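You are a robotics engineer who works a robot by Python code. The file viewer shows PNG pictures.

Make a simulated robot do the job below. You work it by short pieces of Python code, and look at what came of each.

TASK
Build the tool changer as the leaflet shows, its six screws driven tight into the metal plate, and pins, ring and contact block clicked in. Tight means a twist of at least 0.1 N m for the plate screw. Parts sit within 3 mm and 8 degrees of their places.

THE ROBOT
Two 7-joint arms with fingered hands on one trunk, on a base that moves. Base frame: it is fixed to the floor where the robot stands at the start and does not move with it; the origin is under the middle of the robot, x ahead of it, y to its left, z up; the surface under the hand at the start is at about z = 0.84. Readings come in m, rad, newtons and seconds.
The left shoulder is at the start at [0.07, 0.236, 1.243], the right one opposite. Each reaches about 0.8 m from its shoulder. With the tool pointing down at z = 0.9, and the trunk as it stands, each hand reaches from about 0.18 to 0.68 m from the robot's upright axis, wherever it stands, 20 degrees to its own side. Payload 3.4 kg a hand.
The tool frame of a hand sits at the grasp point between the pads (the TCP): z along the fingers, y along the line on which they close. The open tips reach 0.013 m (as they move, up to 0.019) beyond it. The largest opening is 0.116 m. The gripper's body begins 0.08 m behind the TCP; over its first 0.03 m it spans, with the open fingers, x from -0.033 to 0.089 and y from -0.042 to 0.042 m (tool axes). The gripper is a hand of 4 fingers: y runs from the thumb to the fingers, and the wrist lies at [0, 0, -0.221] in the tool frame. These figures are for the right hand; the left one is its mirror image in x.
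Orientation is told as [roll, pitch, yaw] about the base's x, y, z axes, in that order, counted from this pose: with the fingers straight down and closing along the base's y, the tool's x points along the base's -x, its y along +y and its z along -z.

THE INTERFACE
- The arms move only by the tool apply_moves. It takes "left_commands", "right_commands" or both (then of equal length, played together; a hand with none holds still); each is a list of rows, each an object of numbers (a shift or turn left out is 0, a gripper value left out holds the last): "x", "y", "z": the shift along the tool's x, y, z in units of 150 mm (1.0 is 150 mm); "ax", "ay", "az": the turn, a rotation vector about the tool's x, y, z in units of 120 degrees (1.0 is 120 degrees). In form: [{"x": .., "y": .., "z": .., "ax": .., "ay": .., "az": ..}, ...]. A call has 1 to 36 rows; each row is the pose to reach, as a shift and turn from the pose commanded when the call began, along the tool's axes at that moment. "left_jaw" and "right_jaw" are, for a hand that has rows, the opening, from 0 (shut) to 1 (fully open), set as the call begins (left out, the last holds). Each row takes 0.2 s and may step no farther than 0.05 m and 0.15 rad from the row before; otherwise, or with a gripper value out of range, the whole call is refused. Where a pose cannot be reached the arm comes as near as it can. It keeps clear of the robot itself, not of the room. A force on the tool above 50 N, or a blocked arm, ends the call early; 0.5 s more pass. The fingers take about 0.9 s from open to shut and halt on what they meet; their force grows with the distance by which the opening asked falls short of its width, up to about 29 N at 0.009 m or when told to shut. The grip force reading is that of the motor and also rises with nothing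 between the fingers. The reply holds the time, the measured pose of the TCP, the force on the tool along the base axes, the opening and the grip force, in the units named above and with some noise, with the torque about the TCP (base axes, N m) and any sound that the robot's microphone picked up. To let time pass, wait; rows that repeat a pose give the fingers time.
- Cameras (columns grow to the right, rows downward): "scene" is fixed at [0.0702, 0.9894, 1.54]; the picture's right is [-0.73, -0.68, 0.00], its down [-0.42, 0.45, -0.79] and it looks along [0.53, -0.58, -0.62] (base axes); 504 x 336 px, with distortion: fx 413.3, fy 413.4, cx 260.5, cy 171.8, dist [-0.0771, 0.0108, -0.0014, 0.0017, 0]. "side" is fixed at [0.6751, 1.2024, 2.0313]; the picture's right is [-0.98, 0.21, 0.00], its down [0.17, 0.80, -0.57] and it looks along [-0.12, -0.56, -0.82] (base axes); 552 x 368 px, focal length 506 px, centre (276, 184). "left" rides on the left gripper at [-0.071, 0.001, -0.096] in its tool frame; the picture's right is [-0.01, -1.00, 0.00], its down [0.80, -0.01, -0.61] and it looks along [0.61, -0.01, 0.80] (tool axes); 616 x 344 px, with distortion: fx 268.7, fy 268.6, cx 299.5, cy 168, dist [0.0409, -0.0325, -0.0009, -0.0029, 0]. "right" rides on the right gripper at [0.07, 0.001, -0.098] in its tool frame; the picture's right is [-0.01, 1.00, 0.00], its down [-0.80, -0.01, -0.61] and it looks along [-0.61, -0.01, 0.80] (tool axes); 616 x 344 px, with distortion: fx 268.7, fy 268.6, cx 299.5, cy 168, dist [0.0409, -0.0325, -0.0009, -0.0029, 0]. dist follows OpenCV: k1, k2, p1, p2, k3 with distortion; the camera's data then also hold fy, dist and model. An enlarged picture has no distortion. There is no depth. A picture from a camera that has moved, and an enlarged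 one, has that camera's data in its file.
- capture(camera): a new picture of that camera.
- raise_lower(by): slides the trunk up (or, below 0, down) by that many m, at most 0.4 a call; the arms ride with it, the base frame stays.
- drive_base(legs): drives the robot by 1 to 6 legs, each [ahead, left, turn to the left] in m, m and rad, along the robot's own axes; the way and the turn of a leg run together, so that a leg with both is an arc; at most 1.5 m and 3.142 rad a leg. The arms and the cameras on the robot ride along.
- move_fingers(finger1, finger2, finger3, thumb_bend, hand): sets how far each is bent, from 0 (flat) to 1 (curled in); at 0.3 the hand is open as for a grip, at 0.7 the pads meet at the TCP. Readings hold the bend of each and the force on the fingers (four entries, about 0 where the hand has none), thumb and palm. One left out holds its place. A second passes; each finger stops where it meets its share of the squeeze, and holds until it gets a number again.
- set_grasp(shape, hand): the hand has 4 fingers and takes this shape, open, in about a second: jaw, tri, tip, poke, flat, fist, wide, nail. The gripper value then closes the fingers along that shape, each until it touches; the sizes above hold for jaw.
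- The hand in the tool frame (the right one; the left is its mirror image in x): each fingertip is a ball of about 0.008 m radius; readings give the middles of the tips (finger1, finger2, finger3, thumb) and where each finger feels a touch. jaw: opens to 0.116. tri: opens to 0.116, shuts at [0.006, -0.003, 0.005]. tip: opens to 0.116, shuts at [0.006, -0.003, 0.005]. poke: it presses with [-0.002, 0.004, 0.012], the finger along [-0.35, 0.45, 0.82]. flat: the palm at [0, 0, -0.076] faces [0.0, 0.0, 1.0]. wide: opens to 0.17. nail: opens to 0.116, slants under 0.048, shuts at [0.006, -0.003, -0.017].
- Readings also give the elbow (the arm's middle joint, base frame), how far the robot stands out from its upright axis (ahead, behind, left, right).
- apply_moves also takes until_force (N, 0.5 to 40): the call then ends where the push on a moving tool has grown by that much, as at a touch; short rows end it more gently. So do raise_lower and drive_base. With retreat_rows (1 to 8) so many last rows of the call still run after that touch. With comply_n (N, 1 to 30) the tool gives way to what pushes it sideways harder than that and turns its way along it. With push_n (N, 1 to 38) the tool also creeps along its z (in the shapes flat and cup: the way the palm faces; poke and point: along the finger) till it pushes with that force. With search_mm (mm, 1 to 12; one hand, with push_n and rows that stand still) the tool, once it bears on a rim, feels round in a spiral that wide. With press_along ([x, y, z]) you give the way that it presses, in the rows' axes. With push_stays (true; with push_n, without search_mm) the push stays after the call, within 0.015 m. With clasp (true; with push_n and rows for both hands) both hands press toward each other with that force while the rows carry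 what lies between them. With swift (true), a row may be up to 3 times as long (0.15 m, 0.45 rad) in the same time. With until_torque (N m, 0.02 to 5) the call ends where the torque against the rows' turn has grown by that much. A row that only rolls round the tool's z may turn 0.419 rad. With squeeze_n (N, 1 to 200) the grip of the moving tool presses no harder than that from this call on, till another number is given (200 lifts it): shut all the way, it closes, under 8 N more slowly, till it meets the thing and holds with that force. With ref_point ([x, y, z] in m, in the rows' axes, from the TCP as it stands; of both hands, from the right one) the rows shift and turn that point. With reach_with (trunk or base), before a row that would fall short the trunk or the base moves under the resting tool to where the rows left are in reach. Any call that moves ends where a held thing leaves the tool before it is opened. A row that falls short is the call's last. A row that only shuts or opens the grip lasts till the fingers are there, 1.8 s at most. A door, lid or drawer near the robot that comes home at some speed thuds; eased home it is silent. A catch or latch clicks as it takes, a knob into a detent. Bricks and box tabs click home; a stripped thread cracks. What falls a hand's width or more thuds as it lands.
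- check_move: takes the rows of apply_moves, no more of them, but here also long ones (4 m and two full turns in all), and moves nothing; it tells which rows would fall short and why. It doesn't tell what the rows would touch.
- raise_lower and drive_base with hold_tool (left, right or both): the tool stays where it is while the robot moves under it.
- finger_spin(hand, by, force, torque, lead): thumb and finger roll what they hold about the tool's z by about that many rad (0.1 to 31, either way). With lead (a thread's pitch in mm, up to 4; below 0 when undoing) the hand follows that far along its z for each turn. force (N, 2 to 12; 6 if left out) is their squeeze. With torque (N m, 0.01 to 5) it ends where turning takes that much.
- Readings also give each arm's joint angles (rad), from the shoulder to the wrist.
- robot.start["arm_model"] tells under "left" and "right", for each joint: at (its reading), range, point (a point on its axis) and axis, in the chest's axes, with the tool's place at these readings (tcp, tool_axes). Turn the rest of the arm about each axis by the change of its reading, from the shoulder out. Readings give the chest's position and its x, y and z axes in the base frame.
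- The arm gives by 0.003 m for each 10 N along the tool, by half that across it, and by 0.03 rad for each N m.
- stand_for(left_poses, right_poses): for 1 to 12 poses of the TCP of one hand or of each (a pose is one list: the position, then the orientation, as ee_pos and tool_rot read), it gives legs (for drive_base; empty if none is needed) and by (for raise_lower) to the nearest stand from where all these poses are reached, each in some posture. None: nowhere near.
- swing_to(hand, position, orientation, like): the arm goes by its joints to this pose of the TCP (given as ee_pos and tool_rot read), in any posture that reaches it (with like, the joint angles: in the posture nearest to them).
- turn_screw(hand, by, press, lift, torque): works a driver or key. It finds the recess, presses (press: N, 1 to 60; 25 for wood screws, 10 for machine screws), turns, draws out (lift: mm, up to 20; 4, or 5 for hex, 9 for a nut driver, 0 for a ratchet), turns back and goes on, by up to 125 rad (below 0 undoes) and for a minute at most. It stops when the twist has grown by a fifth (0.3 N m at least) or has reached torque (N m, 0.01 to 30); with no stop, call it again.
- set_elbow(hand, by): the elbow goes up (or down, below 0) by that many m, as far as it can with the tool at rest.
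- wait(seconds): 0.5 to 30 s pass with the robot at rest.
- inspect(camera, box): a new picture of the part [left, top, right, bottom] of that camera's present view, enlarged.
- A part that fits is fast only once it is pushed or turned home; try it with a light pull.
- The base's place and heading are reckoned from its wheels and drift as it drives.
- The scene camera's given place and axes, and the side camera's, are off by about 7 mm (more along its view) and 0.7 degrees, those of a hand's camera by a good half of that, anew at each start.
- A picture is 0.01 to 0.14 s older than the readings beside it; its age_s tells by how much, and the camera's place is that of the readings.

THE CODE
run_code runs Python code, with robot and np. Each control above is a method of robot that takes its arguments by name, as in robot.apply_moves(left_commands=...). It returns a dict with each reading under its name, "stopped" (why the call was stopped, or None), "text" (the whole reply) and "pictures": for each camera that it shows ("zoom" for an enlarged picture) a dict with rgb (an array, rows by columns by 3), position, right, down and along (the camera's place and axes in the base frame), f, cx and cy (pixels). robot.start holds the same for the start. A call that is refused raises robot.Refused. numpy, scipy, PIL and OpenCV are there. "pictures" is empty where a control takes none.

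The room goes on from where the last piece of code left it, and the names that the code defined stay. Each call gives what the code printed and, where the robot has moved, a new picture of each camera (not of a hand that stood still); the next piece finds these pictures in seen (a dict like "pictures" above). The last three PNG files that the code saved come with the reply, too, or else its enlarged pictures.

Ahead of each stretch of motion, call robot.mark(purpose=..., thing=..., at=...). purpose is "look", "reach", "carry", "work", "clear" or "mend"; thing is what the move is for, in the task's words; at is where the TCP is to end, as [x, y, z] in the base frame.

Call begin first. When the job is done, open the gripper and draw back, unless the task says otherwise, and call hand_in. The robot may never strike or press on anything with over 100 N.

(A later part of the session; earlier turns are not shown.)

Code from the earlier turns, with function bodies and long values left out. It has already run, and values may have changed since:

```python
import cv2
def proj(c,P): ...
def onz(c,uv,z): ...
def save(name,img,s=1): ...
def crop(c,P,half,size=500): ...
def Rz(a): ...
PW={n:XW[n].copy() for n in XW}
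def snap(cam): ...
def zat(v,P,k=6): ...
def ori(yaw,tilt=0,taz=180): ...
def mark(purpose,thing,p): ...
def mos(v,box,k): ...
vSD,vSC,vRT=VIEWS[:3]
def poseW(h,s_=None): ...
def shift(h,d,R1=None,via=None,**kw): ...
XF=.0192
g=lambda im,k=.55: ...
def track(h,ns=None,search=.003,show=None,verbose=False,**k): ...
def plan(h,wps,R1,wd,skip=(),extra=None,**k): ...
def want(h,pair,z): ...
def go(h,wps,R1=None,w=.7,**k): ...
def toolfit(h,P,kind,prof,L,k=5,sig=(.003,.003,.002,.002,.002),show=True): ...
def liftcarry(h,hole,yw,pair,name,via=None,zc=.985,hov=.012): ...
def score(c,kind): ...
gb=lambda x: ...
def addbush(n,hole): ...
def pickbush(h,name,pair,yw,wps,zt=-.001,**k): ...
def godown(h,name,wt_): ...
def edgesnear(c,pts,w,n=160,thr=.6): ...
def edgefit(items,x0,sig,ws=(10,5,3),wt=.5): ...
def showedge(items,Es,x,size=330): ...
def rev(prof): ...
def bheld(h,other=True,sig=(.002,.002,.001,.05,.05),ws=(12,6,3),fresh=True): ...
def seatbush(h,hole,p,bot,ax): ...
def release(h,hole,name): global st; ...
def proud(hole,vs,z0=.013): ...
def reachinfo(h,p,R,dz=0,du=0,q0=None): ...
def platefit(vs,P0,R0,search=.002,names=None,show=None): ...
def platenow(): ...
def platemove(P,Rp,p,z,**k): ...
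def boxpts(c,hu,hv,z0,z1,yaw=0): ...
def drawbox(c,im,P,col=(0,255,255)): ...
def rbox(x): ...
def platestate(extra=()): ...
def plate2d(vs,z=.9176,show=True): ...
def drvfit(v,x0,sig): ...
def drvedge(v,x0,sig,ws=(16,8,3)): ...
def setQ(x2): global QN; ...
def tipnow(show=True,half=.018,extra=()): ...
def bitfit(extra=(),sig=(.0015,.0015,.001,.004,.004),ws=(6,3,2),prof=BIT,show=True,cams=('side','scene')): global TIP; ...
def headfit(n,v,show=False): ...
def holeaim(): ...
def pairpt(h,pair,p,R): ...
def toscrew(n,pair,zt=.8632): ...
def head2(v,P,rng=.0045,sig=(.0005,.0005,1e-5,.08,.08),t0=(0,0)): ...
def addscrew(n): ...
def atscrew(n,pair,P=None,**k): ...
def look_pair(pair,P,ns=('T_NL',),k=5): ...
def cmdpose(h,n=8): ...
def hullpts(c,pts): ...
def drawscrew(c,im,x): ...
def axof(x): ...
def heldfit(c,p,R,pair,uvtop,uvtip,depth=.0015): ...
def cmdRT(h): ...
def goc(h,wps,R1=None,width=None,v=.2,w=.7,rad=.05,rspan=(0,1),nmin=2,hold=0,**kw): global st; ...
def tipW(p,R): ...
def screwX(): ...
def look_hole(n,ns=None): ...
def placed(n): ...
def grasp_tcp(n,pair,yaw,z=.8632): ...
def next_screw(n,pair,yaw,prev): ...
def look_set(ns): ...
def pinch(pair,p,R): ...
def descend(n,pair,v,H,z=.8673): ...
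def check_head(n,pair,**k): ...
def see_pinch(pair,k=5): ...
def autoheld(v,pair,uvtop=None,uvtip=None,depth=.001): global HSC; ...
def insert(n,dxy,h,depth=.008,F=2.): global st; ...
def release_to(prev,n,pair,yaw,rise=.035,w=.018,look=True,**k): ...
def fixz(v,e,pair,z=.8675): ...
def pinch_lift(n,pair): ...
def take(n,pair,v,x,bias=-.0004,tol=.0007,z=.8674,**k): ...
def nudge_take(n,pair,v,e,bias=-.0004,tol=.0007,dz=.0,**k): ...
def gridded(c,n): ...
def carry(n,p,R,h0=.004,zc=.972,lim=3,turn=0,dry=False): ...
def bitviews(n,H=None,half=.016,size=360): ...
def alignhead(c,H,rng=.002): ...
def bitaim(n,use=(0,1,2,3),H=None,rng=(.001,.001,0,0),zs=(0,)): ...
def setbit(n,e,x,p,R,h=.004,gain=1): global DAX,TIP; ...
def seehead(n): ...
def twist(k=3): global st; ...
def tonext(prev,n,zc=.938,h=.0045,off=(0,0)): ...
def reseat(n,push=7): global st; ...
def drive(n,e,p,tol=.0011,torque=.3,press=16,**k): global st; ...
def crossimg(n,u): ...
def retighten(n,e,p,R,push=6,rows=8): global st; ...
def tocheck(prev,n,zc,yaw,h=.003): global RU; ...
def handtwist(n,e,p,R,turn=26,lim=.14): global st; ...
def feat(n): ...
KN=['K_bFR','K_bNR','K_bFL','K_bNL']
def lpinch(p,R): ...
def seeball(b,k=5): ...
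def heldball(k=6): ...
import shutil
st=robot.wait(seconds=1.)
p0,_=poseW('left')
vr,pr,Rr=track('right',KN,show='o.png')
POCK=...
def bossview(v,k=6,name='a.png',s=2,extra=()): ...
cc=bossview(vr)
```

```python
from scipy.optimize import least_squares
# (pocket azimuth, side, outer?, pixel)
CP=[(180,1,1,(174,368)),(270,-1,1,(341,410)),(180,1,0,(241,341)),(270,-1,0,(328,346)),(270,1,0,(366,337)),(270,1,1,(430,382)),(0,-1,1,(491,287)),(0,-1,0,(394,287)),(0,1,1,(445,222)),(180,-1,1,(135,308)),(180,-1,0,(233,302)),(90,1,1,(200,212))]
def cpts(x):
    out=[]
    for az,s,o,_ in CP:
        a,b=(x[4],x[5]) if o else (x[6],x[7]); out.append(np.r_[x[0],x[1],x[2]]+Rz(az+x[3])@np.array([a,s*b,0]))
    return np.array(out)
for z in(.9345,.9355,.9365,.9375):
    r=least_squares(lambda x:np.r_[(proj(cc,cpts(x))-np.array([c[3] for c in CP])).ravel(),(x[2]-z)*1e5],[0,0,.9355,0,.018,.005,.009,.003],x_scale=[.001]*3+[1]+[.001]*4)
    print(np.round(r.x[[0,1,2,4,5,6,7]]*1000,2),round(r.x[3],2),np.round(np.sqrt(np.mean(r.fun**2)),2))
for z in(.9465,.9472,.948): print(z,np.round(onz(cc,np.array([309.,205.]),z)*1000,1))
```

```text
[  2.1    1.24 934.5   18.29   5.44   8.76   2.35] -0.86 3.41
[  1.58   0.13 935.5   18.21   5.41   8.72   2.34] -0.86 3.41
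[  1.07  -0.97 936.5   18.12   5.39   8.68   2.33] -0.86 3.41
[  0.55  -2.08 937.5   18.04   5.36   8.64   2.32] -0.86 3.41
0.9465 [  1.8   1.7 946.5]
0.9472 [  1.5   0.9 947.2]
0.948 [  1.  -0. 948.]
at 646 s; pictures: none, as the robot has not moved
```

```python
BC=np.array([.0009,-.0002,.936]); BT=np.array([.0200,.0001,-.0088])
def pock(az,r=.0146,dz=0): return BC+Rz(az-.5)@np.array([r,0,dz])
POCK={az:pock(az) for az in(0,90,180,270)}
R1=ori(89.5); tgt=pock(270,.0155,.021)-R1@BT; p0,_=poseW('left')
wps=[p0+[0,0,.06],[ -.05,.16,.965],tgt+[0,.02,.008],tgt]
plan('left',wps,R1,.004,rad=.06)
mark('carry','steel ball 1',tgt)
go('left',wps,R1,v=.17,rad=.06)
v,p,R=track('left',KN,show='o.png'); B=p+R@BT; print(np.round((B-pock(270,.0152))*1000,1))
vr=snap('right'); vr['d']=vr['d'] if 'd' in vr else None
vr,_,_=track('right',KN); cc=bossview(vr,extra=[B])
```

```text
clearance {'table': (-6.5, 0.0, 4), 'fixture': (17.8, 1.0, 4), 'rod': (-6.9, 0.86, 4), 'pinL': (10.1, 0.8, 4), 'utray': (-11.6, 0.0, 4), 'balls': (-5.2, 0.0, 4), 'bNL': (15.5, 1.0, 4), 'bFL': (15.0, 1.0, 4), 'bFR': (17.4, 1.0, 4), 'bNR': (17.9, 1.0, 4), 'boss': (-0.1, 1.0, 4), 'plate': (17.8, 1.0, 4)}
   11 rows every row is in reach
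left t 649.2 W [  0.3   3.7 948.5] rpy [ 0.02 -0.32 89.37] F [-0.5  0.2  0.4] T [-0.02  0.01 -0.03] w 0.0001 ff [0.1, 0.1, 0.0, 0.0, 0.1, 0.0] stop None
   tips [[-18.5, 6.1, -18.1], [19.1, 6.3, -19.6], [19.8, -6.0, -18.6], [-18.2, -5.9, -18.9]] q [0.866, 0.087, -1.518, 1.386, -2.265, 1.44, 1.333] elbow [-0.09  0.29  1.23] chest z 1.4066
   > left joints allow a turn about the tool's z of: [4.538, -1.92]
   > stops so far: 1, the hardest at 62 N
  seen left 4 [  1.26   3.4  948.46] [ 0.02 -0.31 89.37] d [ 1.  -0.1  0.  -0.  -0.2  0.1]
[ 0.2 -1.2 21.1]
  seen right 3 [ -73.74 -174.   1045.55] [ 0.04  0.1  64.92] d [-0.5  0.   0.   0.2  0.5  0.8]
at 649 s; pictures: scene, left, side, o.png, a.png
```

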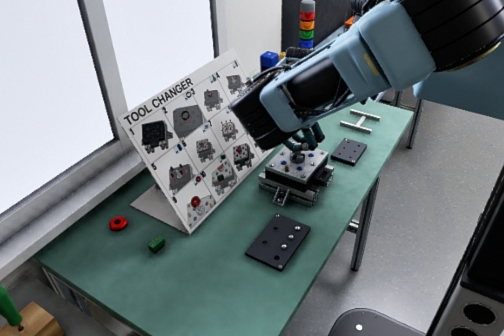

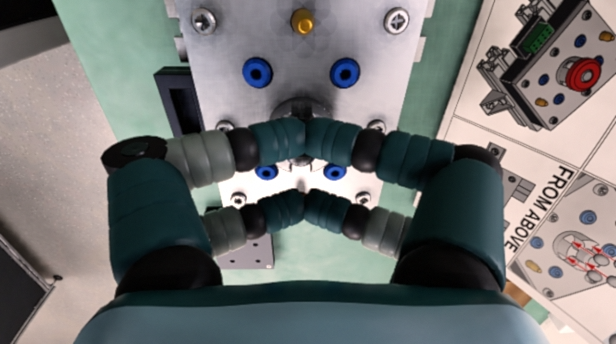

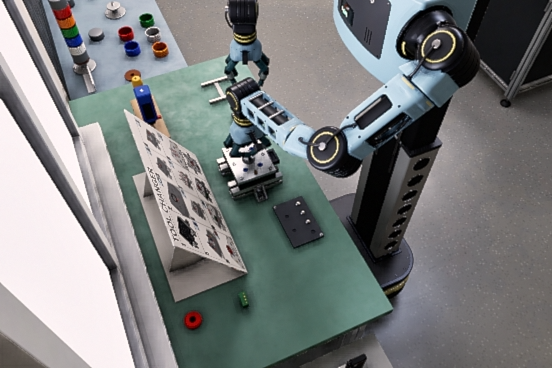

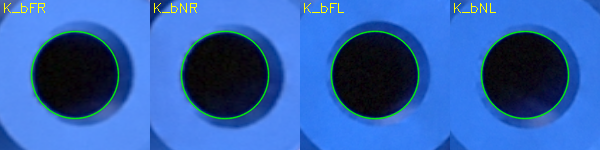

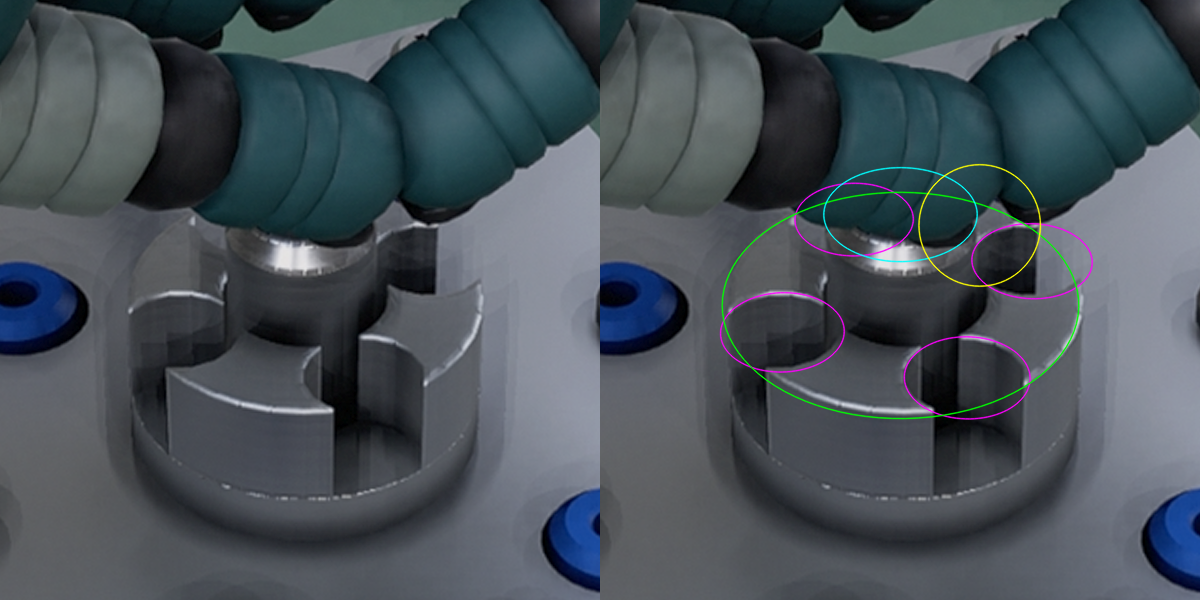

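```python
print(st['text'])
c=zat(vSD,np.array([-.06,.2,.848]),5); save('a.png',g(c['rgb'],.7),1.5)
c=zat(vSC,np.array([-.06,.2,.848]),4); save('b.png',g(c['rgb'],.7),1.5)
c=zat(vSD,np.array([-.03,.12,.848]),2); save('c.png',g(c['rgb'],.7),2)
```

```text
t: 649.2
left_ee_pos: [0.568, 0.3443, 0.9474]
left_tool_rot: [-0.001, -0.005, 1.778]
left_force: [-0.5, 0.1, 0.4]
left_wrist_torque: [-0.02, 0.01, -0.03]
left_gripper_width: 0.0001
left_finger_force: 8.6
left_shape: nail
left_bend: [0.77, 0.77, 0.76, 0.54]
left_finger forces: [0.1, 0.1, 0.0, 0.0, 0.1, 0.0]
left_fingertips: [[-0.0185, 0.0061, -0.0181], [0.0191, 0.0063, -0.0196], [0.0198, -0.006, -0.0186], [-0.0182, -0.0059, -0.0189]]
left_joint angles: [0.866, 0.087, -1.518, 1.386, -2.265, 1.44, 1.333]
left_elbow: [0.4154, 0.6062, 1.2323]
right_ee_pos: [0.5321, 0.1522, 1.0475]
right_tool_rot: [0.0, 0.0, 1.352]
right_force: [0.0, -0.1, -0.1]
right_wrist_torque: [-0.01, 0.05, -0.01]
right_gripper_width: 0.0558
right_finger_force: 0.0
right_shape: jaw
right_bend: [0.51, 0.51, 0.51, 0.51]
right_finger forces: [0.0, 0.0, 0.1, 0.1, 0.0, 0.0]
right_fingertips: [[0.0184, 0.0362, 0.0048], [-0.0197, 0.0356, 0.0045], [-0.0191, -0.0363, 0.0047], [0.0189, -0.036, 0.0057]]
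right_joint angles: [0.815, 1.267, -1.351, 2.384, 1.047, -1.389, -1.578]
right_elbow: [0.4399, -0.1293, 1.3387]
left joints allow a turn about the tool's z of: [4.538, -1.92]
trunk travel left (down, up): [-0.913, 0.027]
robot x, y, heading: [0.1932, 0.3187, 0.202]
stands out: [0.44, 0.263, 0.297, 0.554]
chest position: [0.1935, 0.3193, 1.4066]
chest axes: [[0.9795, 0.2017, -0.0021], [-0.2017, 0.9795, 0.0011], [0.0023, -0.0007, 1.0]]
stops so far: 1, the hardest at 62 N
at 649 s; pictures: a.png, b.png, c.png
```

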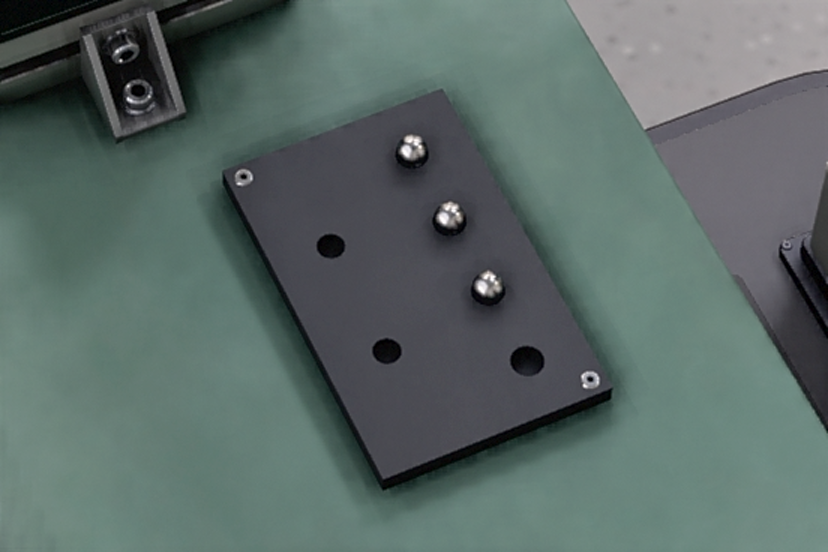

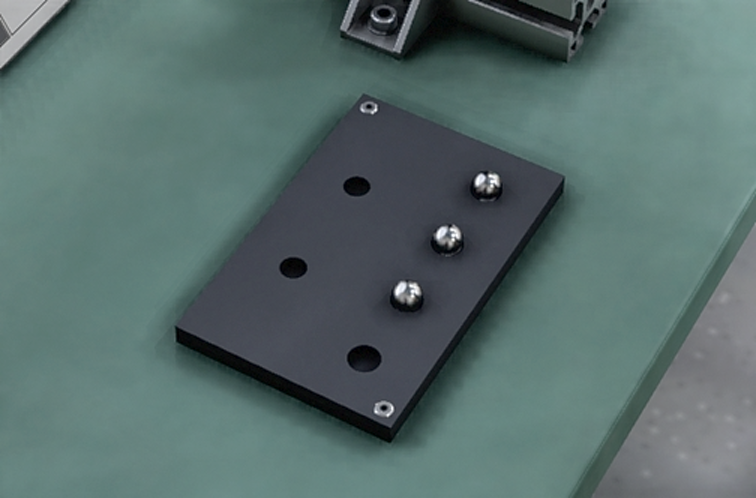

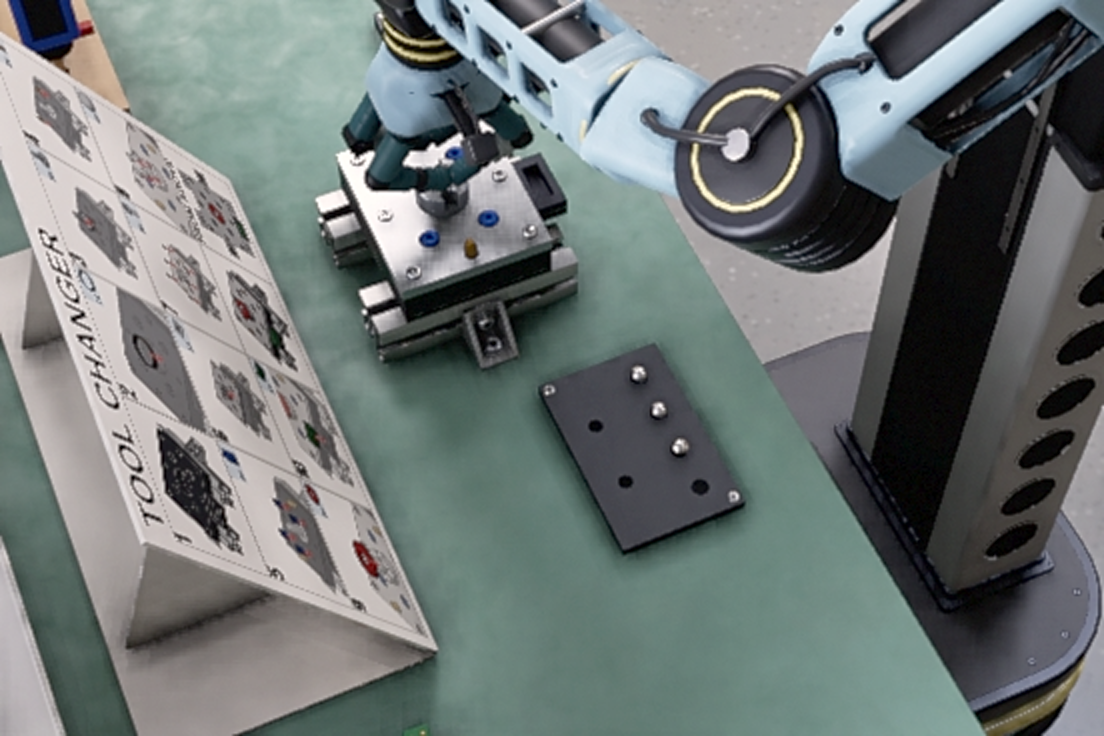

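```python
m=mos(vSD,[0,0,552,368],3); save('a.png',g(m['rgb'],.8))
m=mos(vSC,[0,0,504,336],3); save('b.png',g(m['rgb'],.8))
vl=snap('left'); m=mos(vl,[100,0,516,300],3); save('c.png',g(m['rgb'],.7))
```

```text
at 649 s; pictures: a.png, b.png, c.png
```

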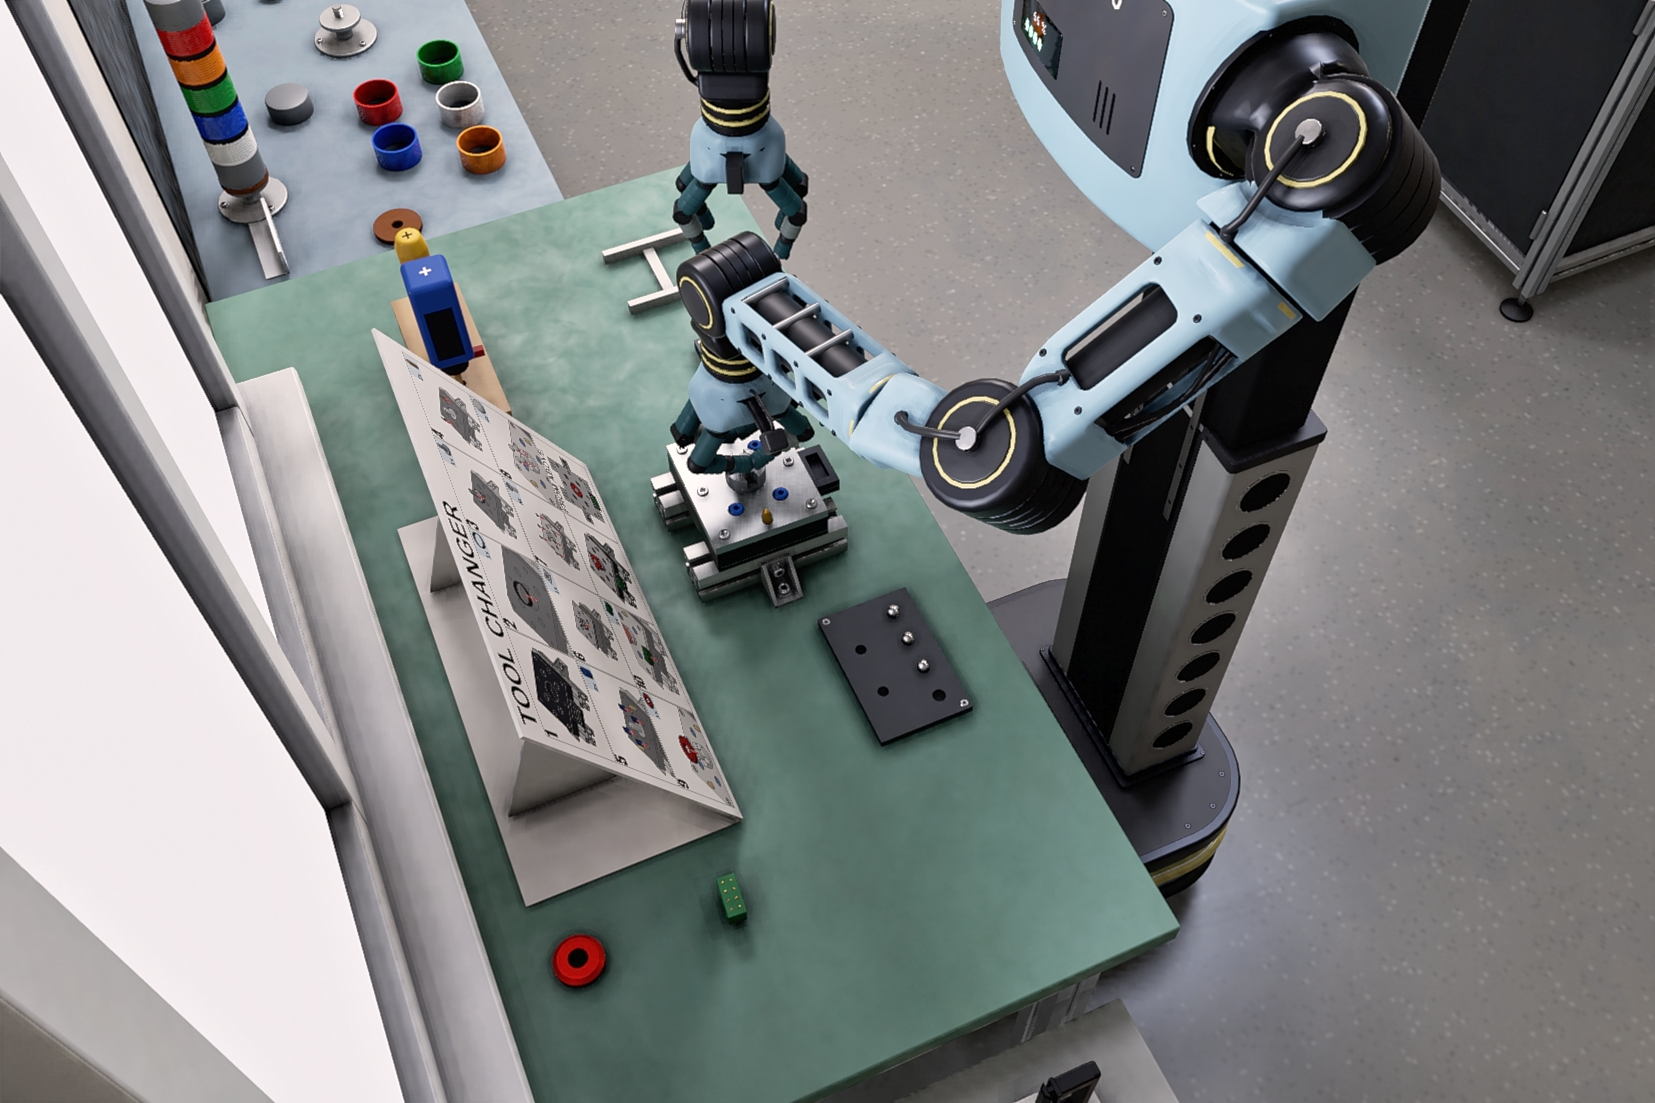

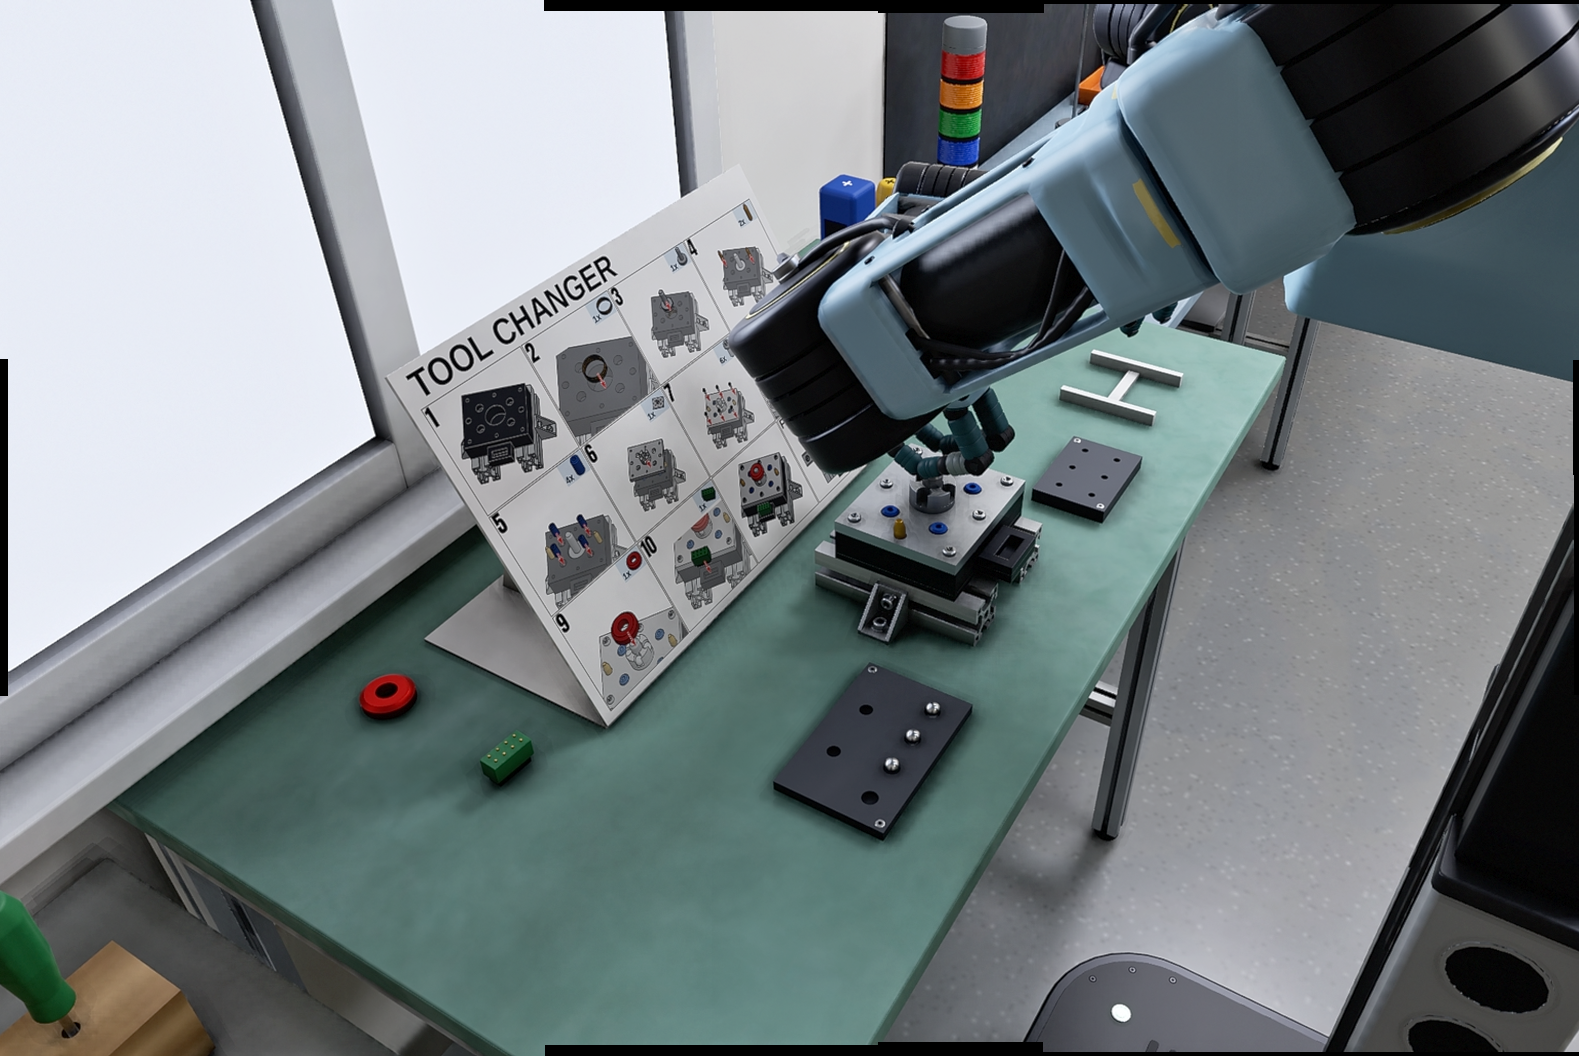

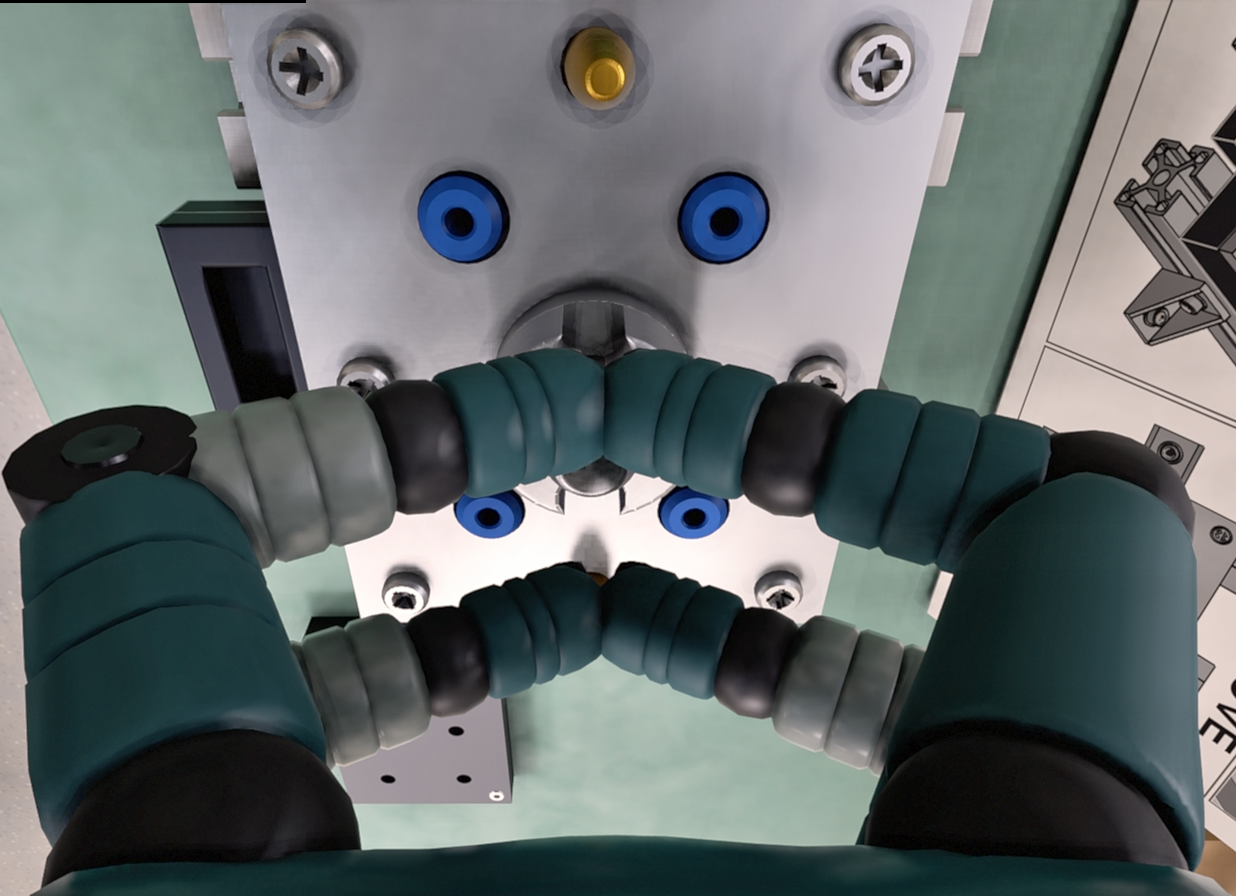

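```python
vr=snap('right'); m=mos(vr,[0,0,616,344],3); save('a.png',g(m['rgb'],.8))
c=robot.capture(camera='left')['pictures']['left']; save('b.png',g(c['rgb'],.8),2)
print(robot.wait(seconds=.5)['t'])
```

```text
649.7
at 650 s; pictures: scene, side, a.png, b.png
```

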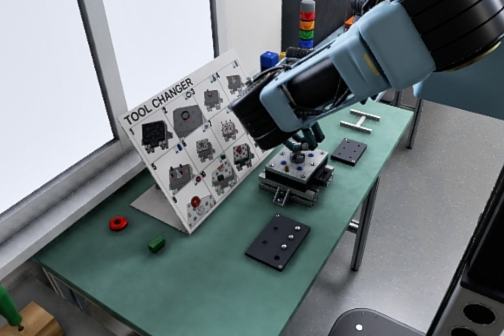

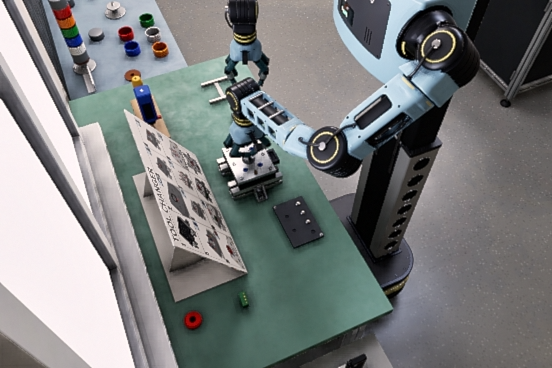

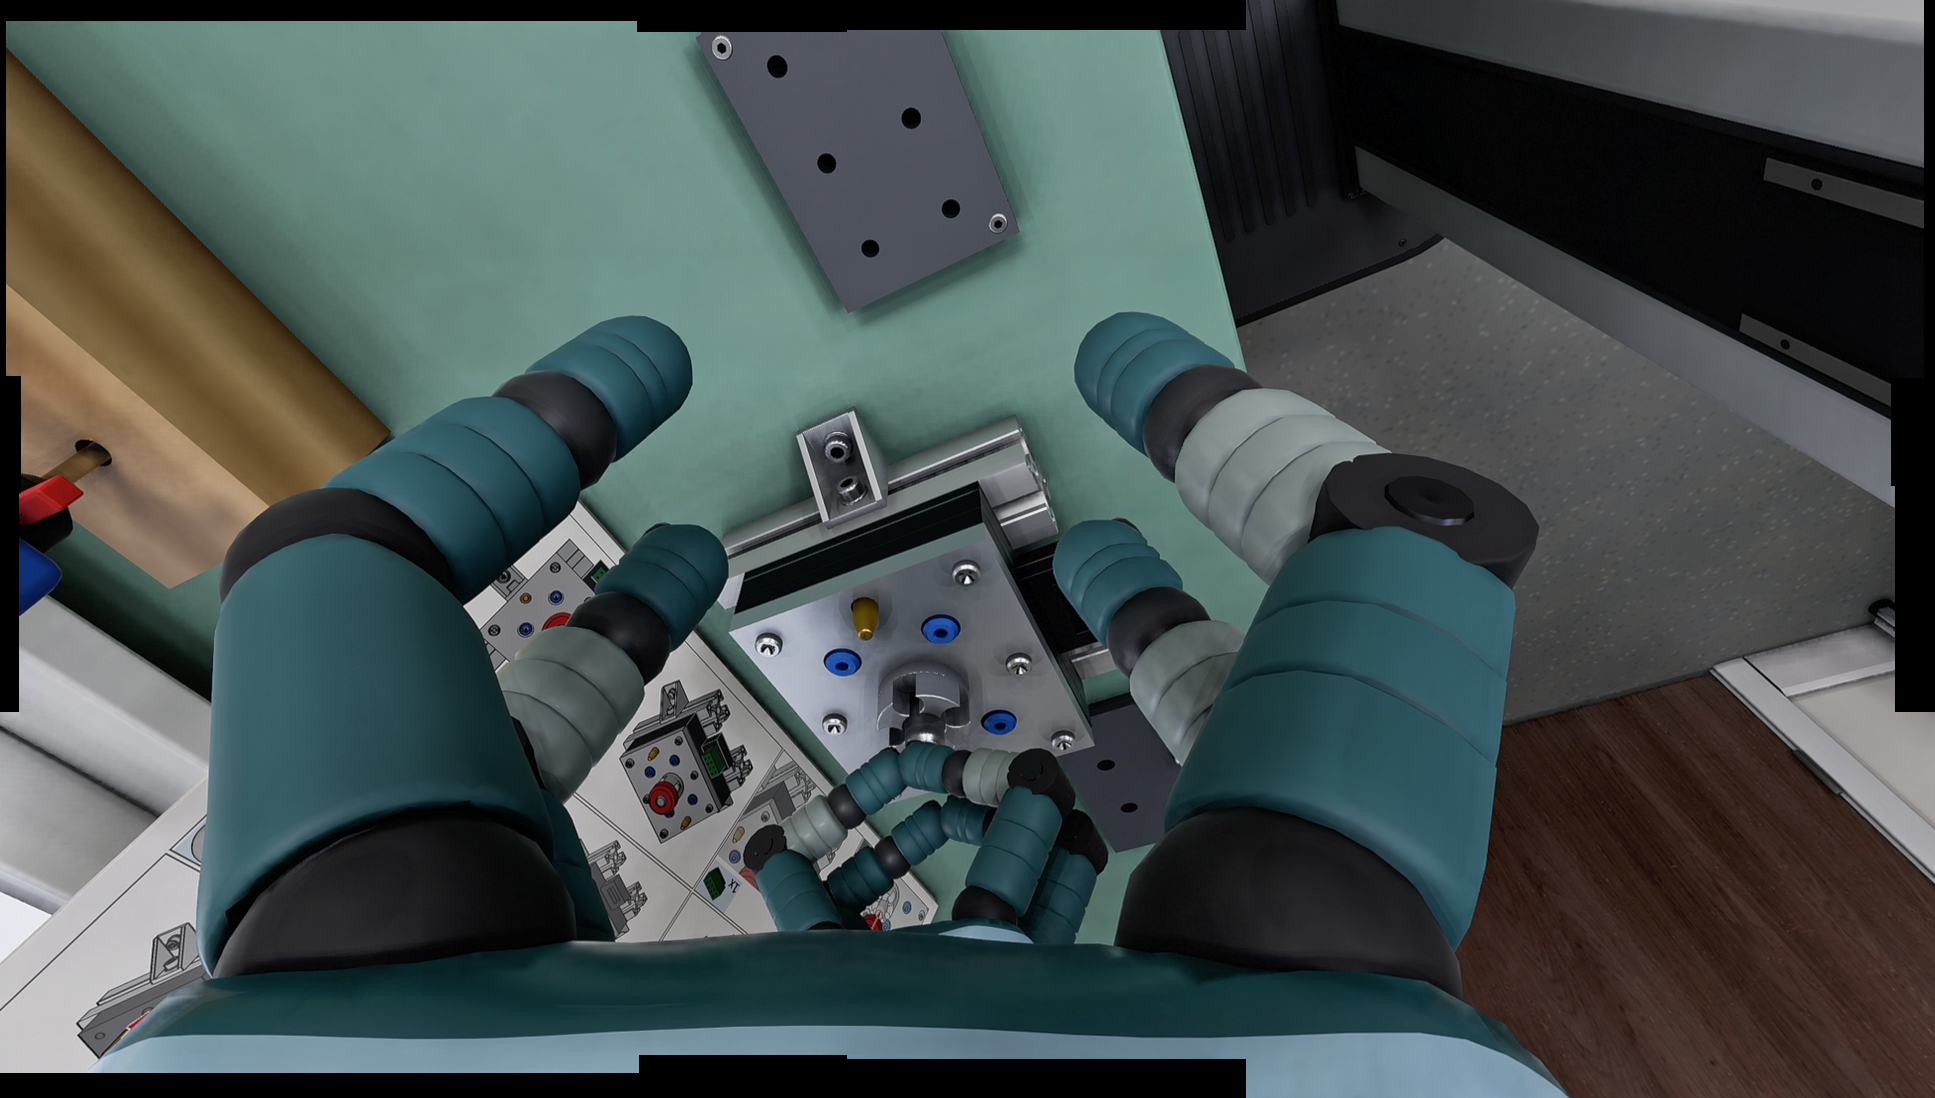

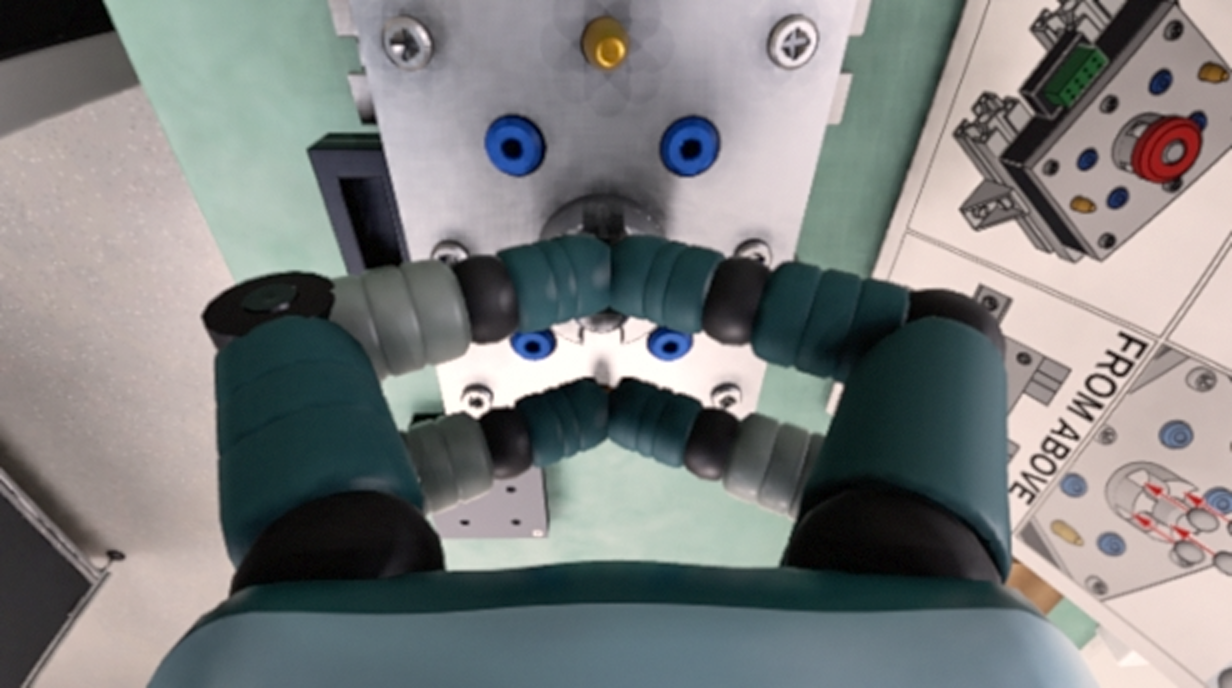

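```python
m=mos(vSC,[245,135,345,215],6); save('a.png',g(m['rgb'],.6),2)
m=mos(vSD,[205,130,295,210],6); save('b.png',g(m['rgb'],.6),2)
vl=snap('left'); m=mos(vl,[130,30,230,150],6); save('c.png',g(m['rgb'],.45),1.3)
```

```text
at 650 s; pictures: a.png, b.png, c.png
```

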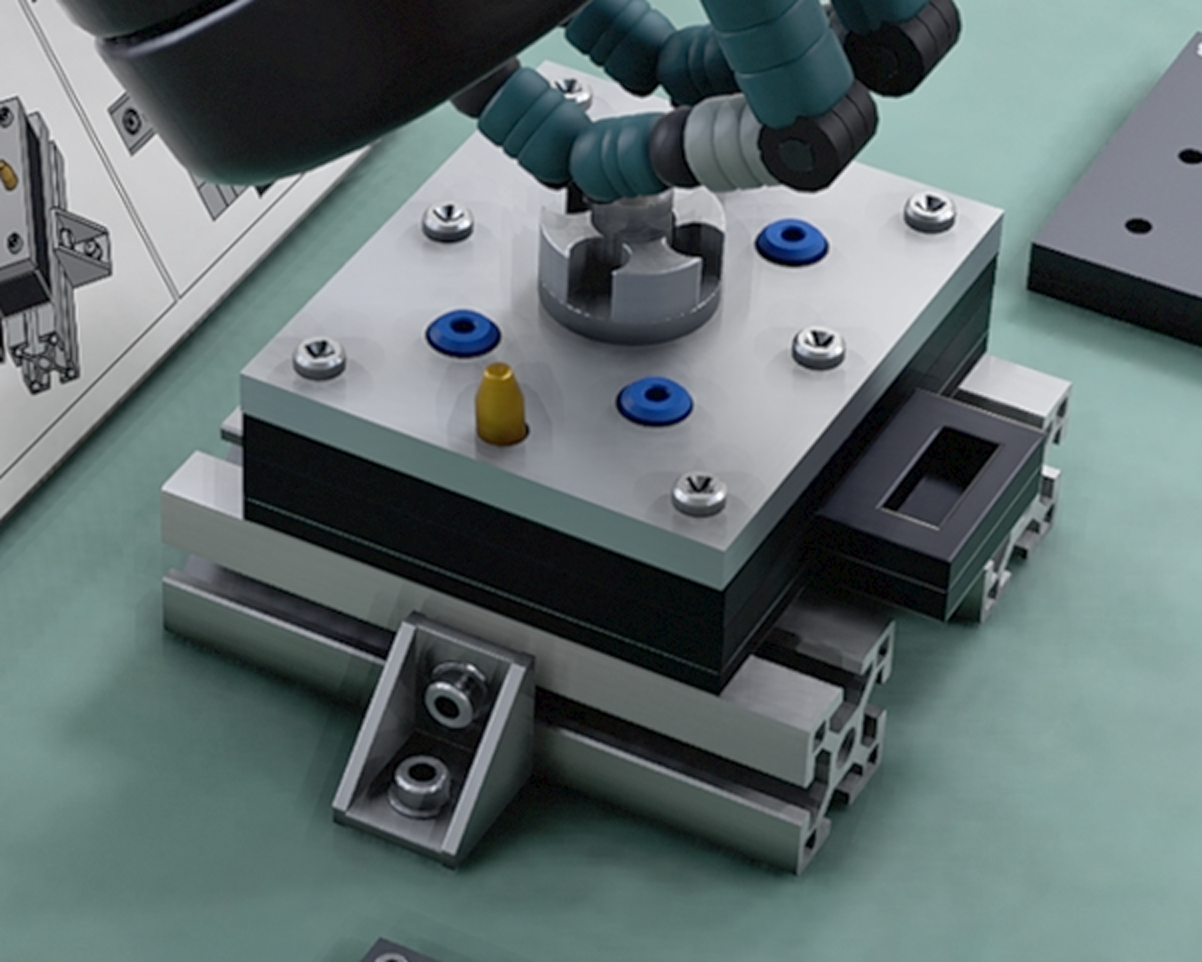

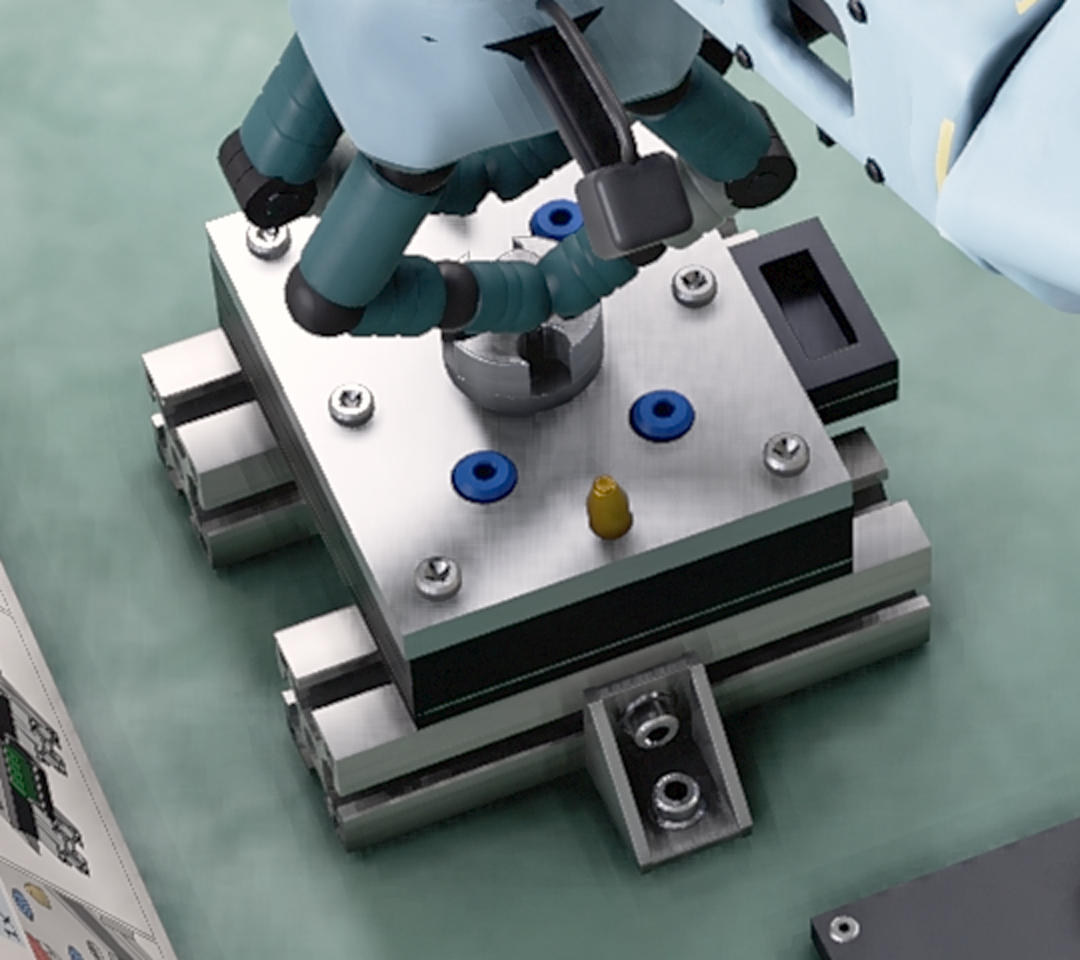

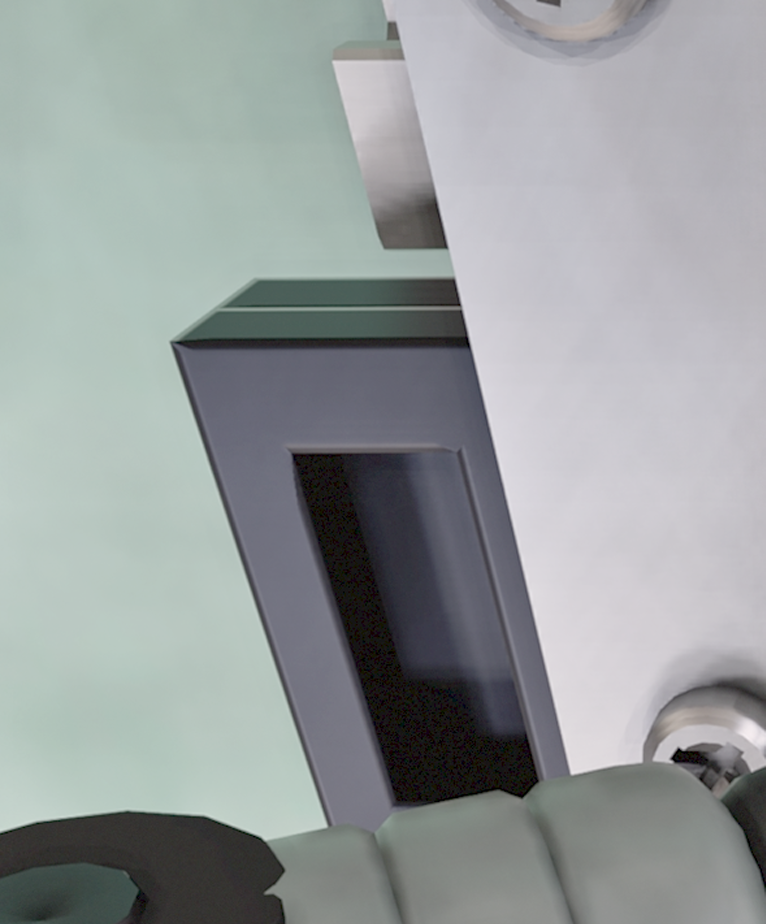

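```python
m=mos(vSD,[290,150,480,368],6); save('a.png',g(m['rgb'],.7))
m=mos(vSC,[290,150,504,336],6); save('b.png',g(m['rgb'],.7))
vl=snap('left'); m=mos(vl,[0,0,200,344],4); save('c.png',g(m['rgb'],.9))
```

```text
at 650 s; pictures: a.png, b.png, c.png
```

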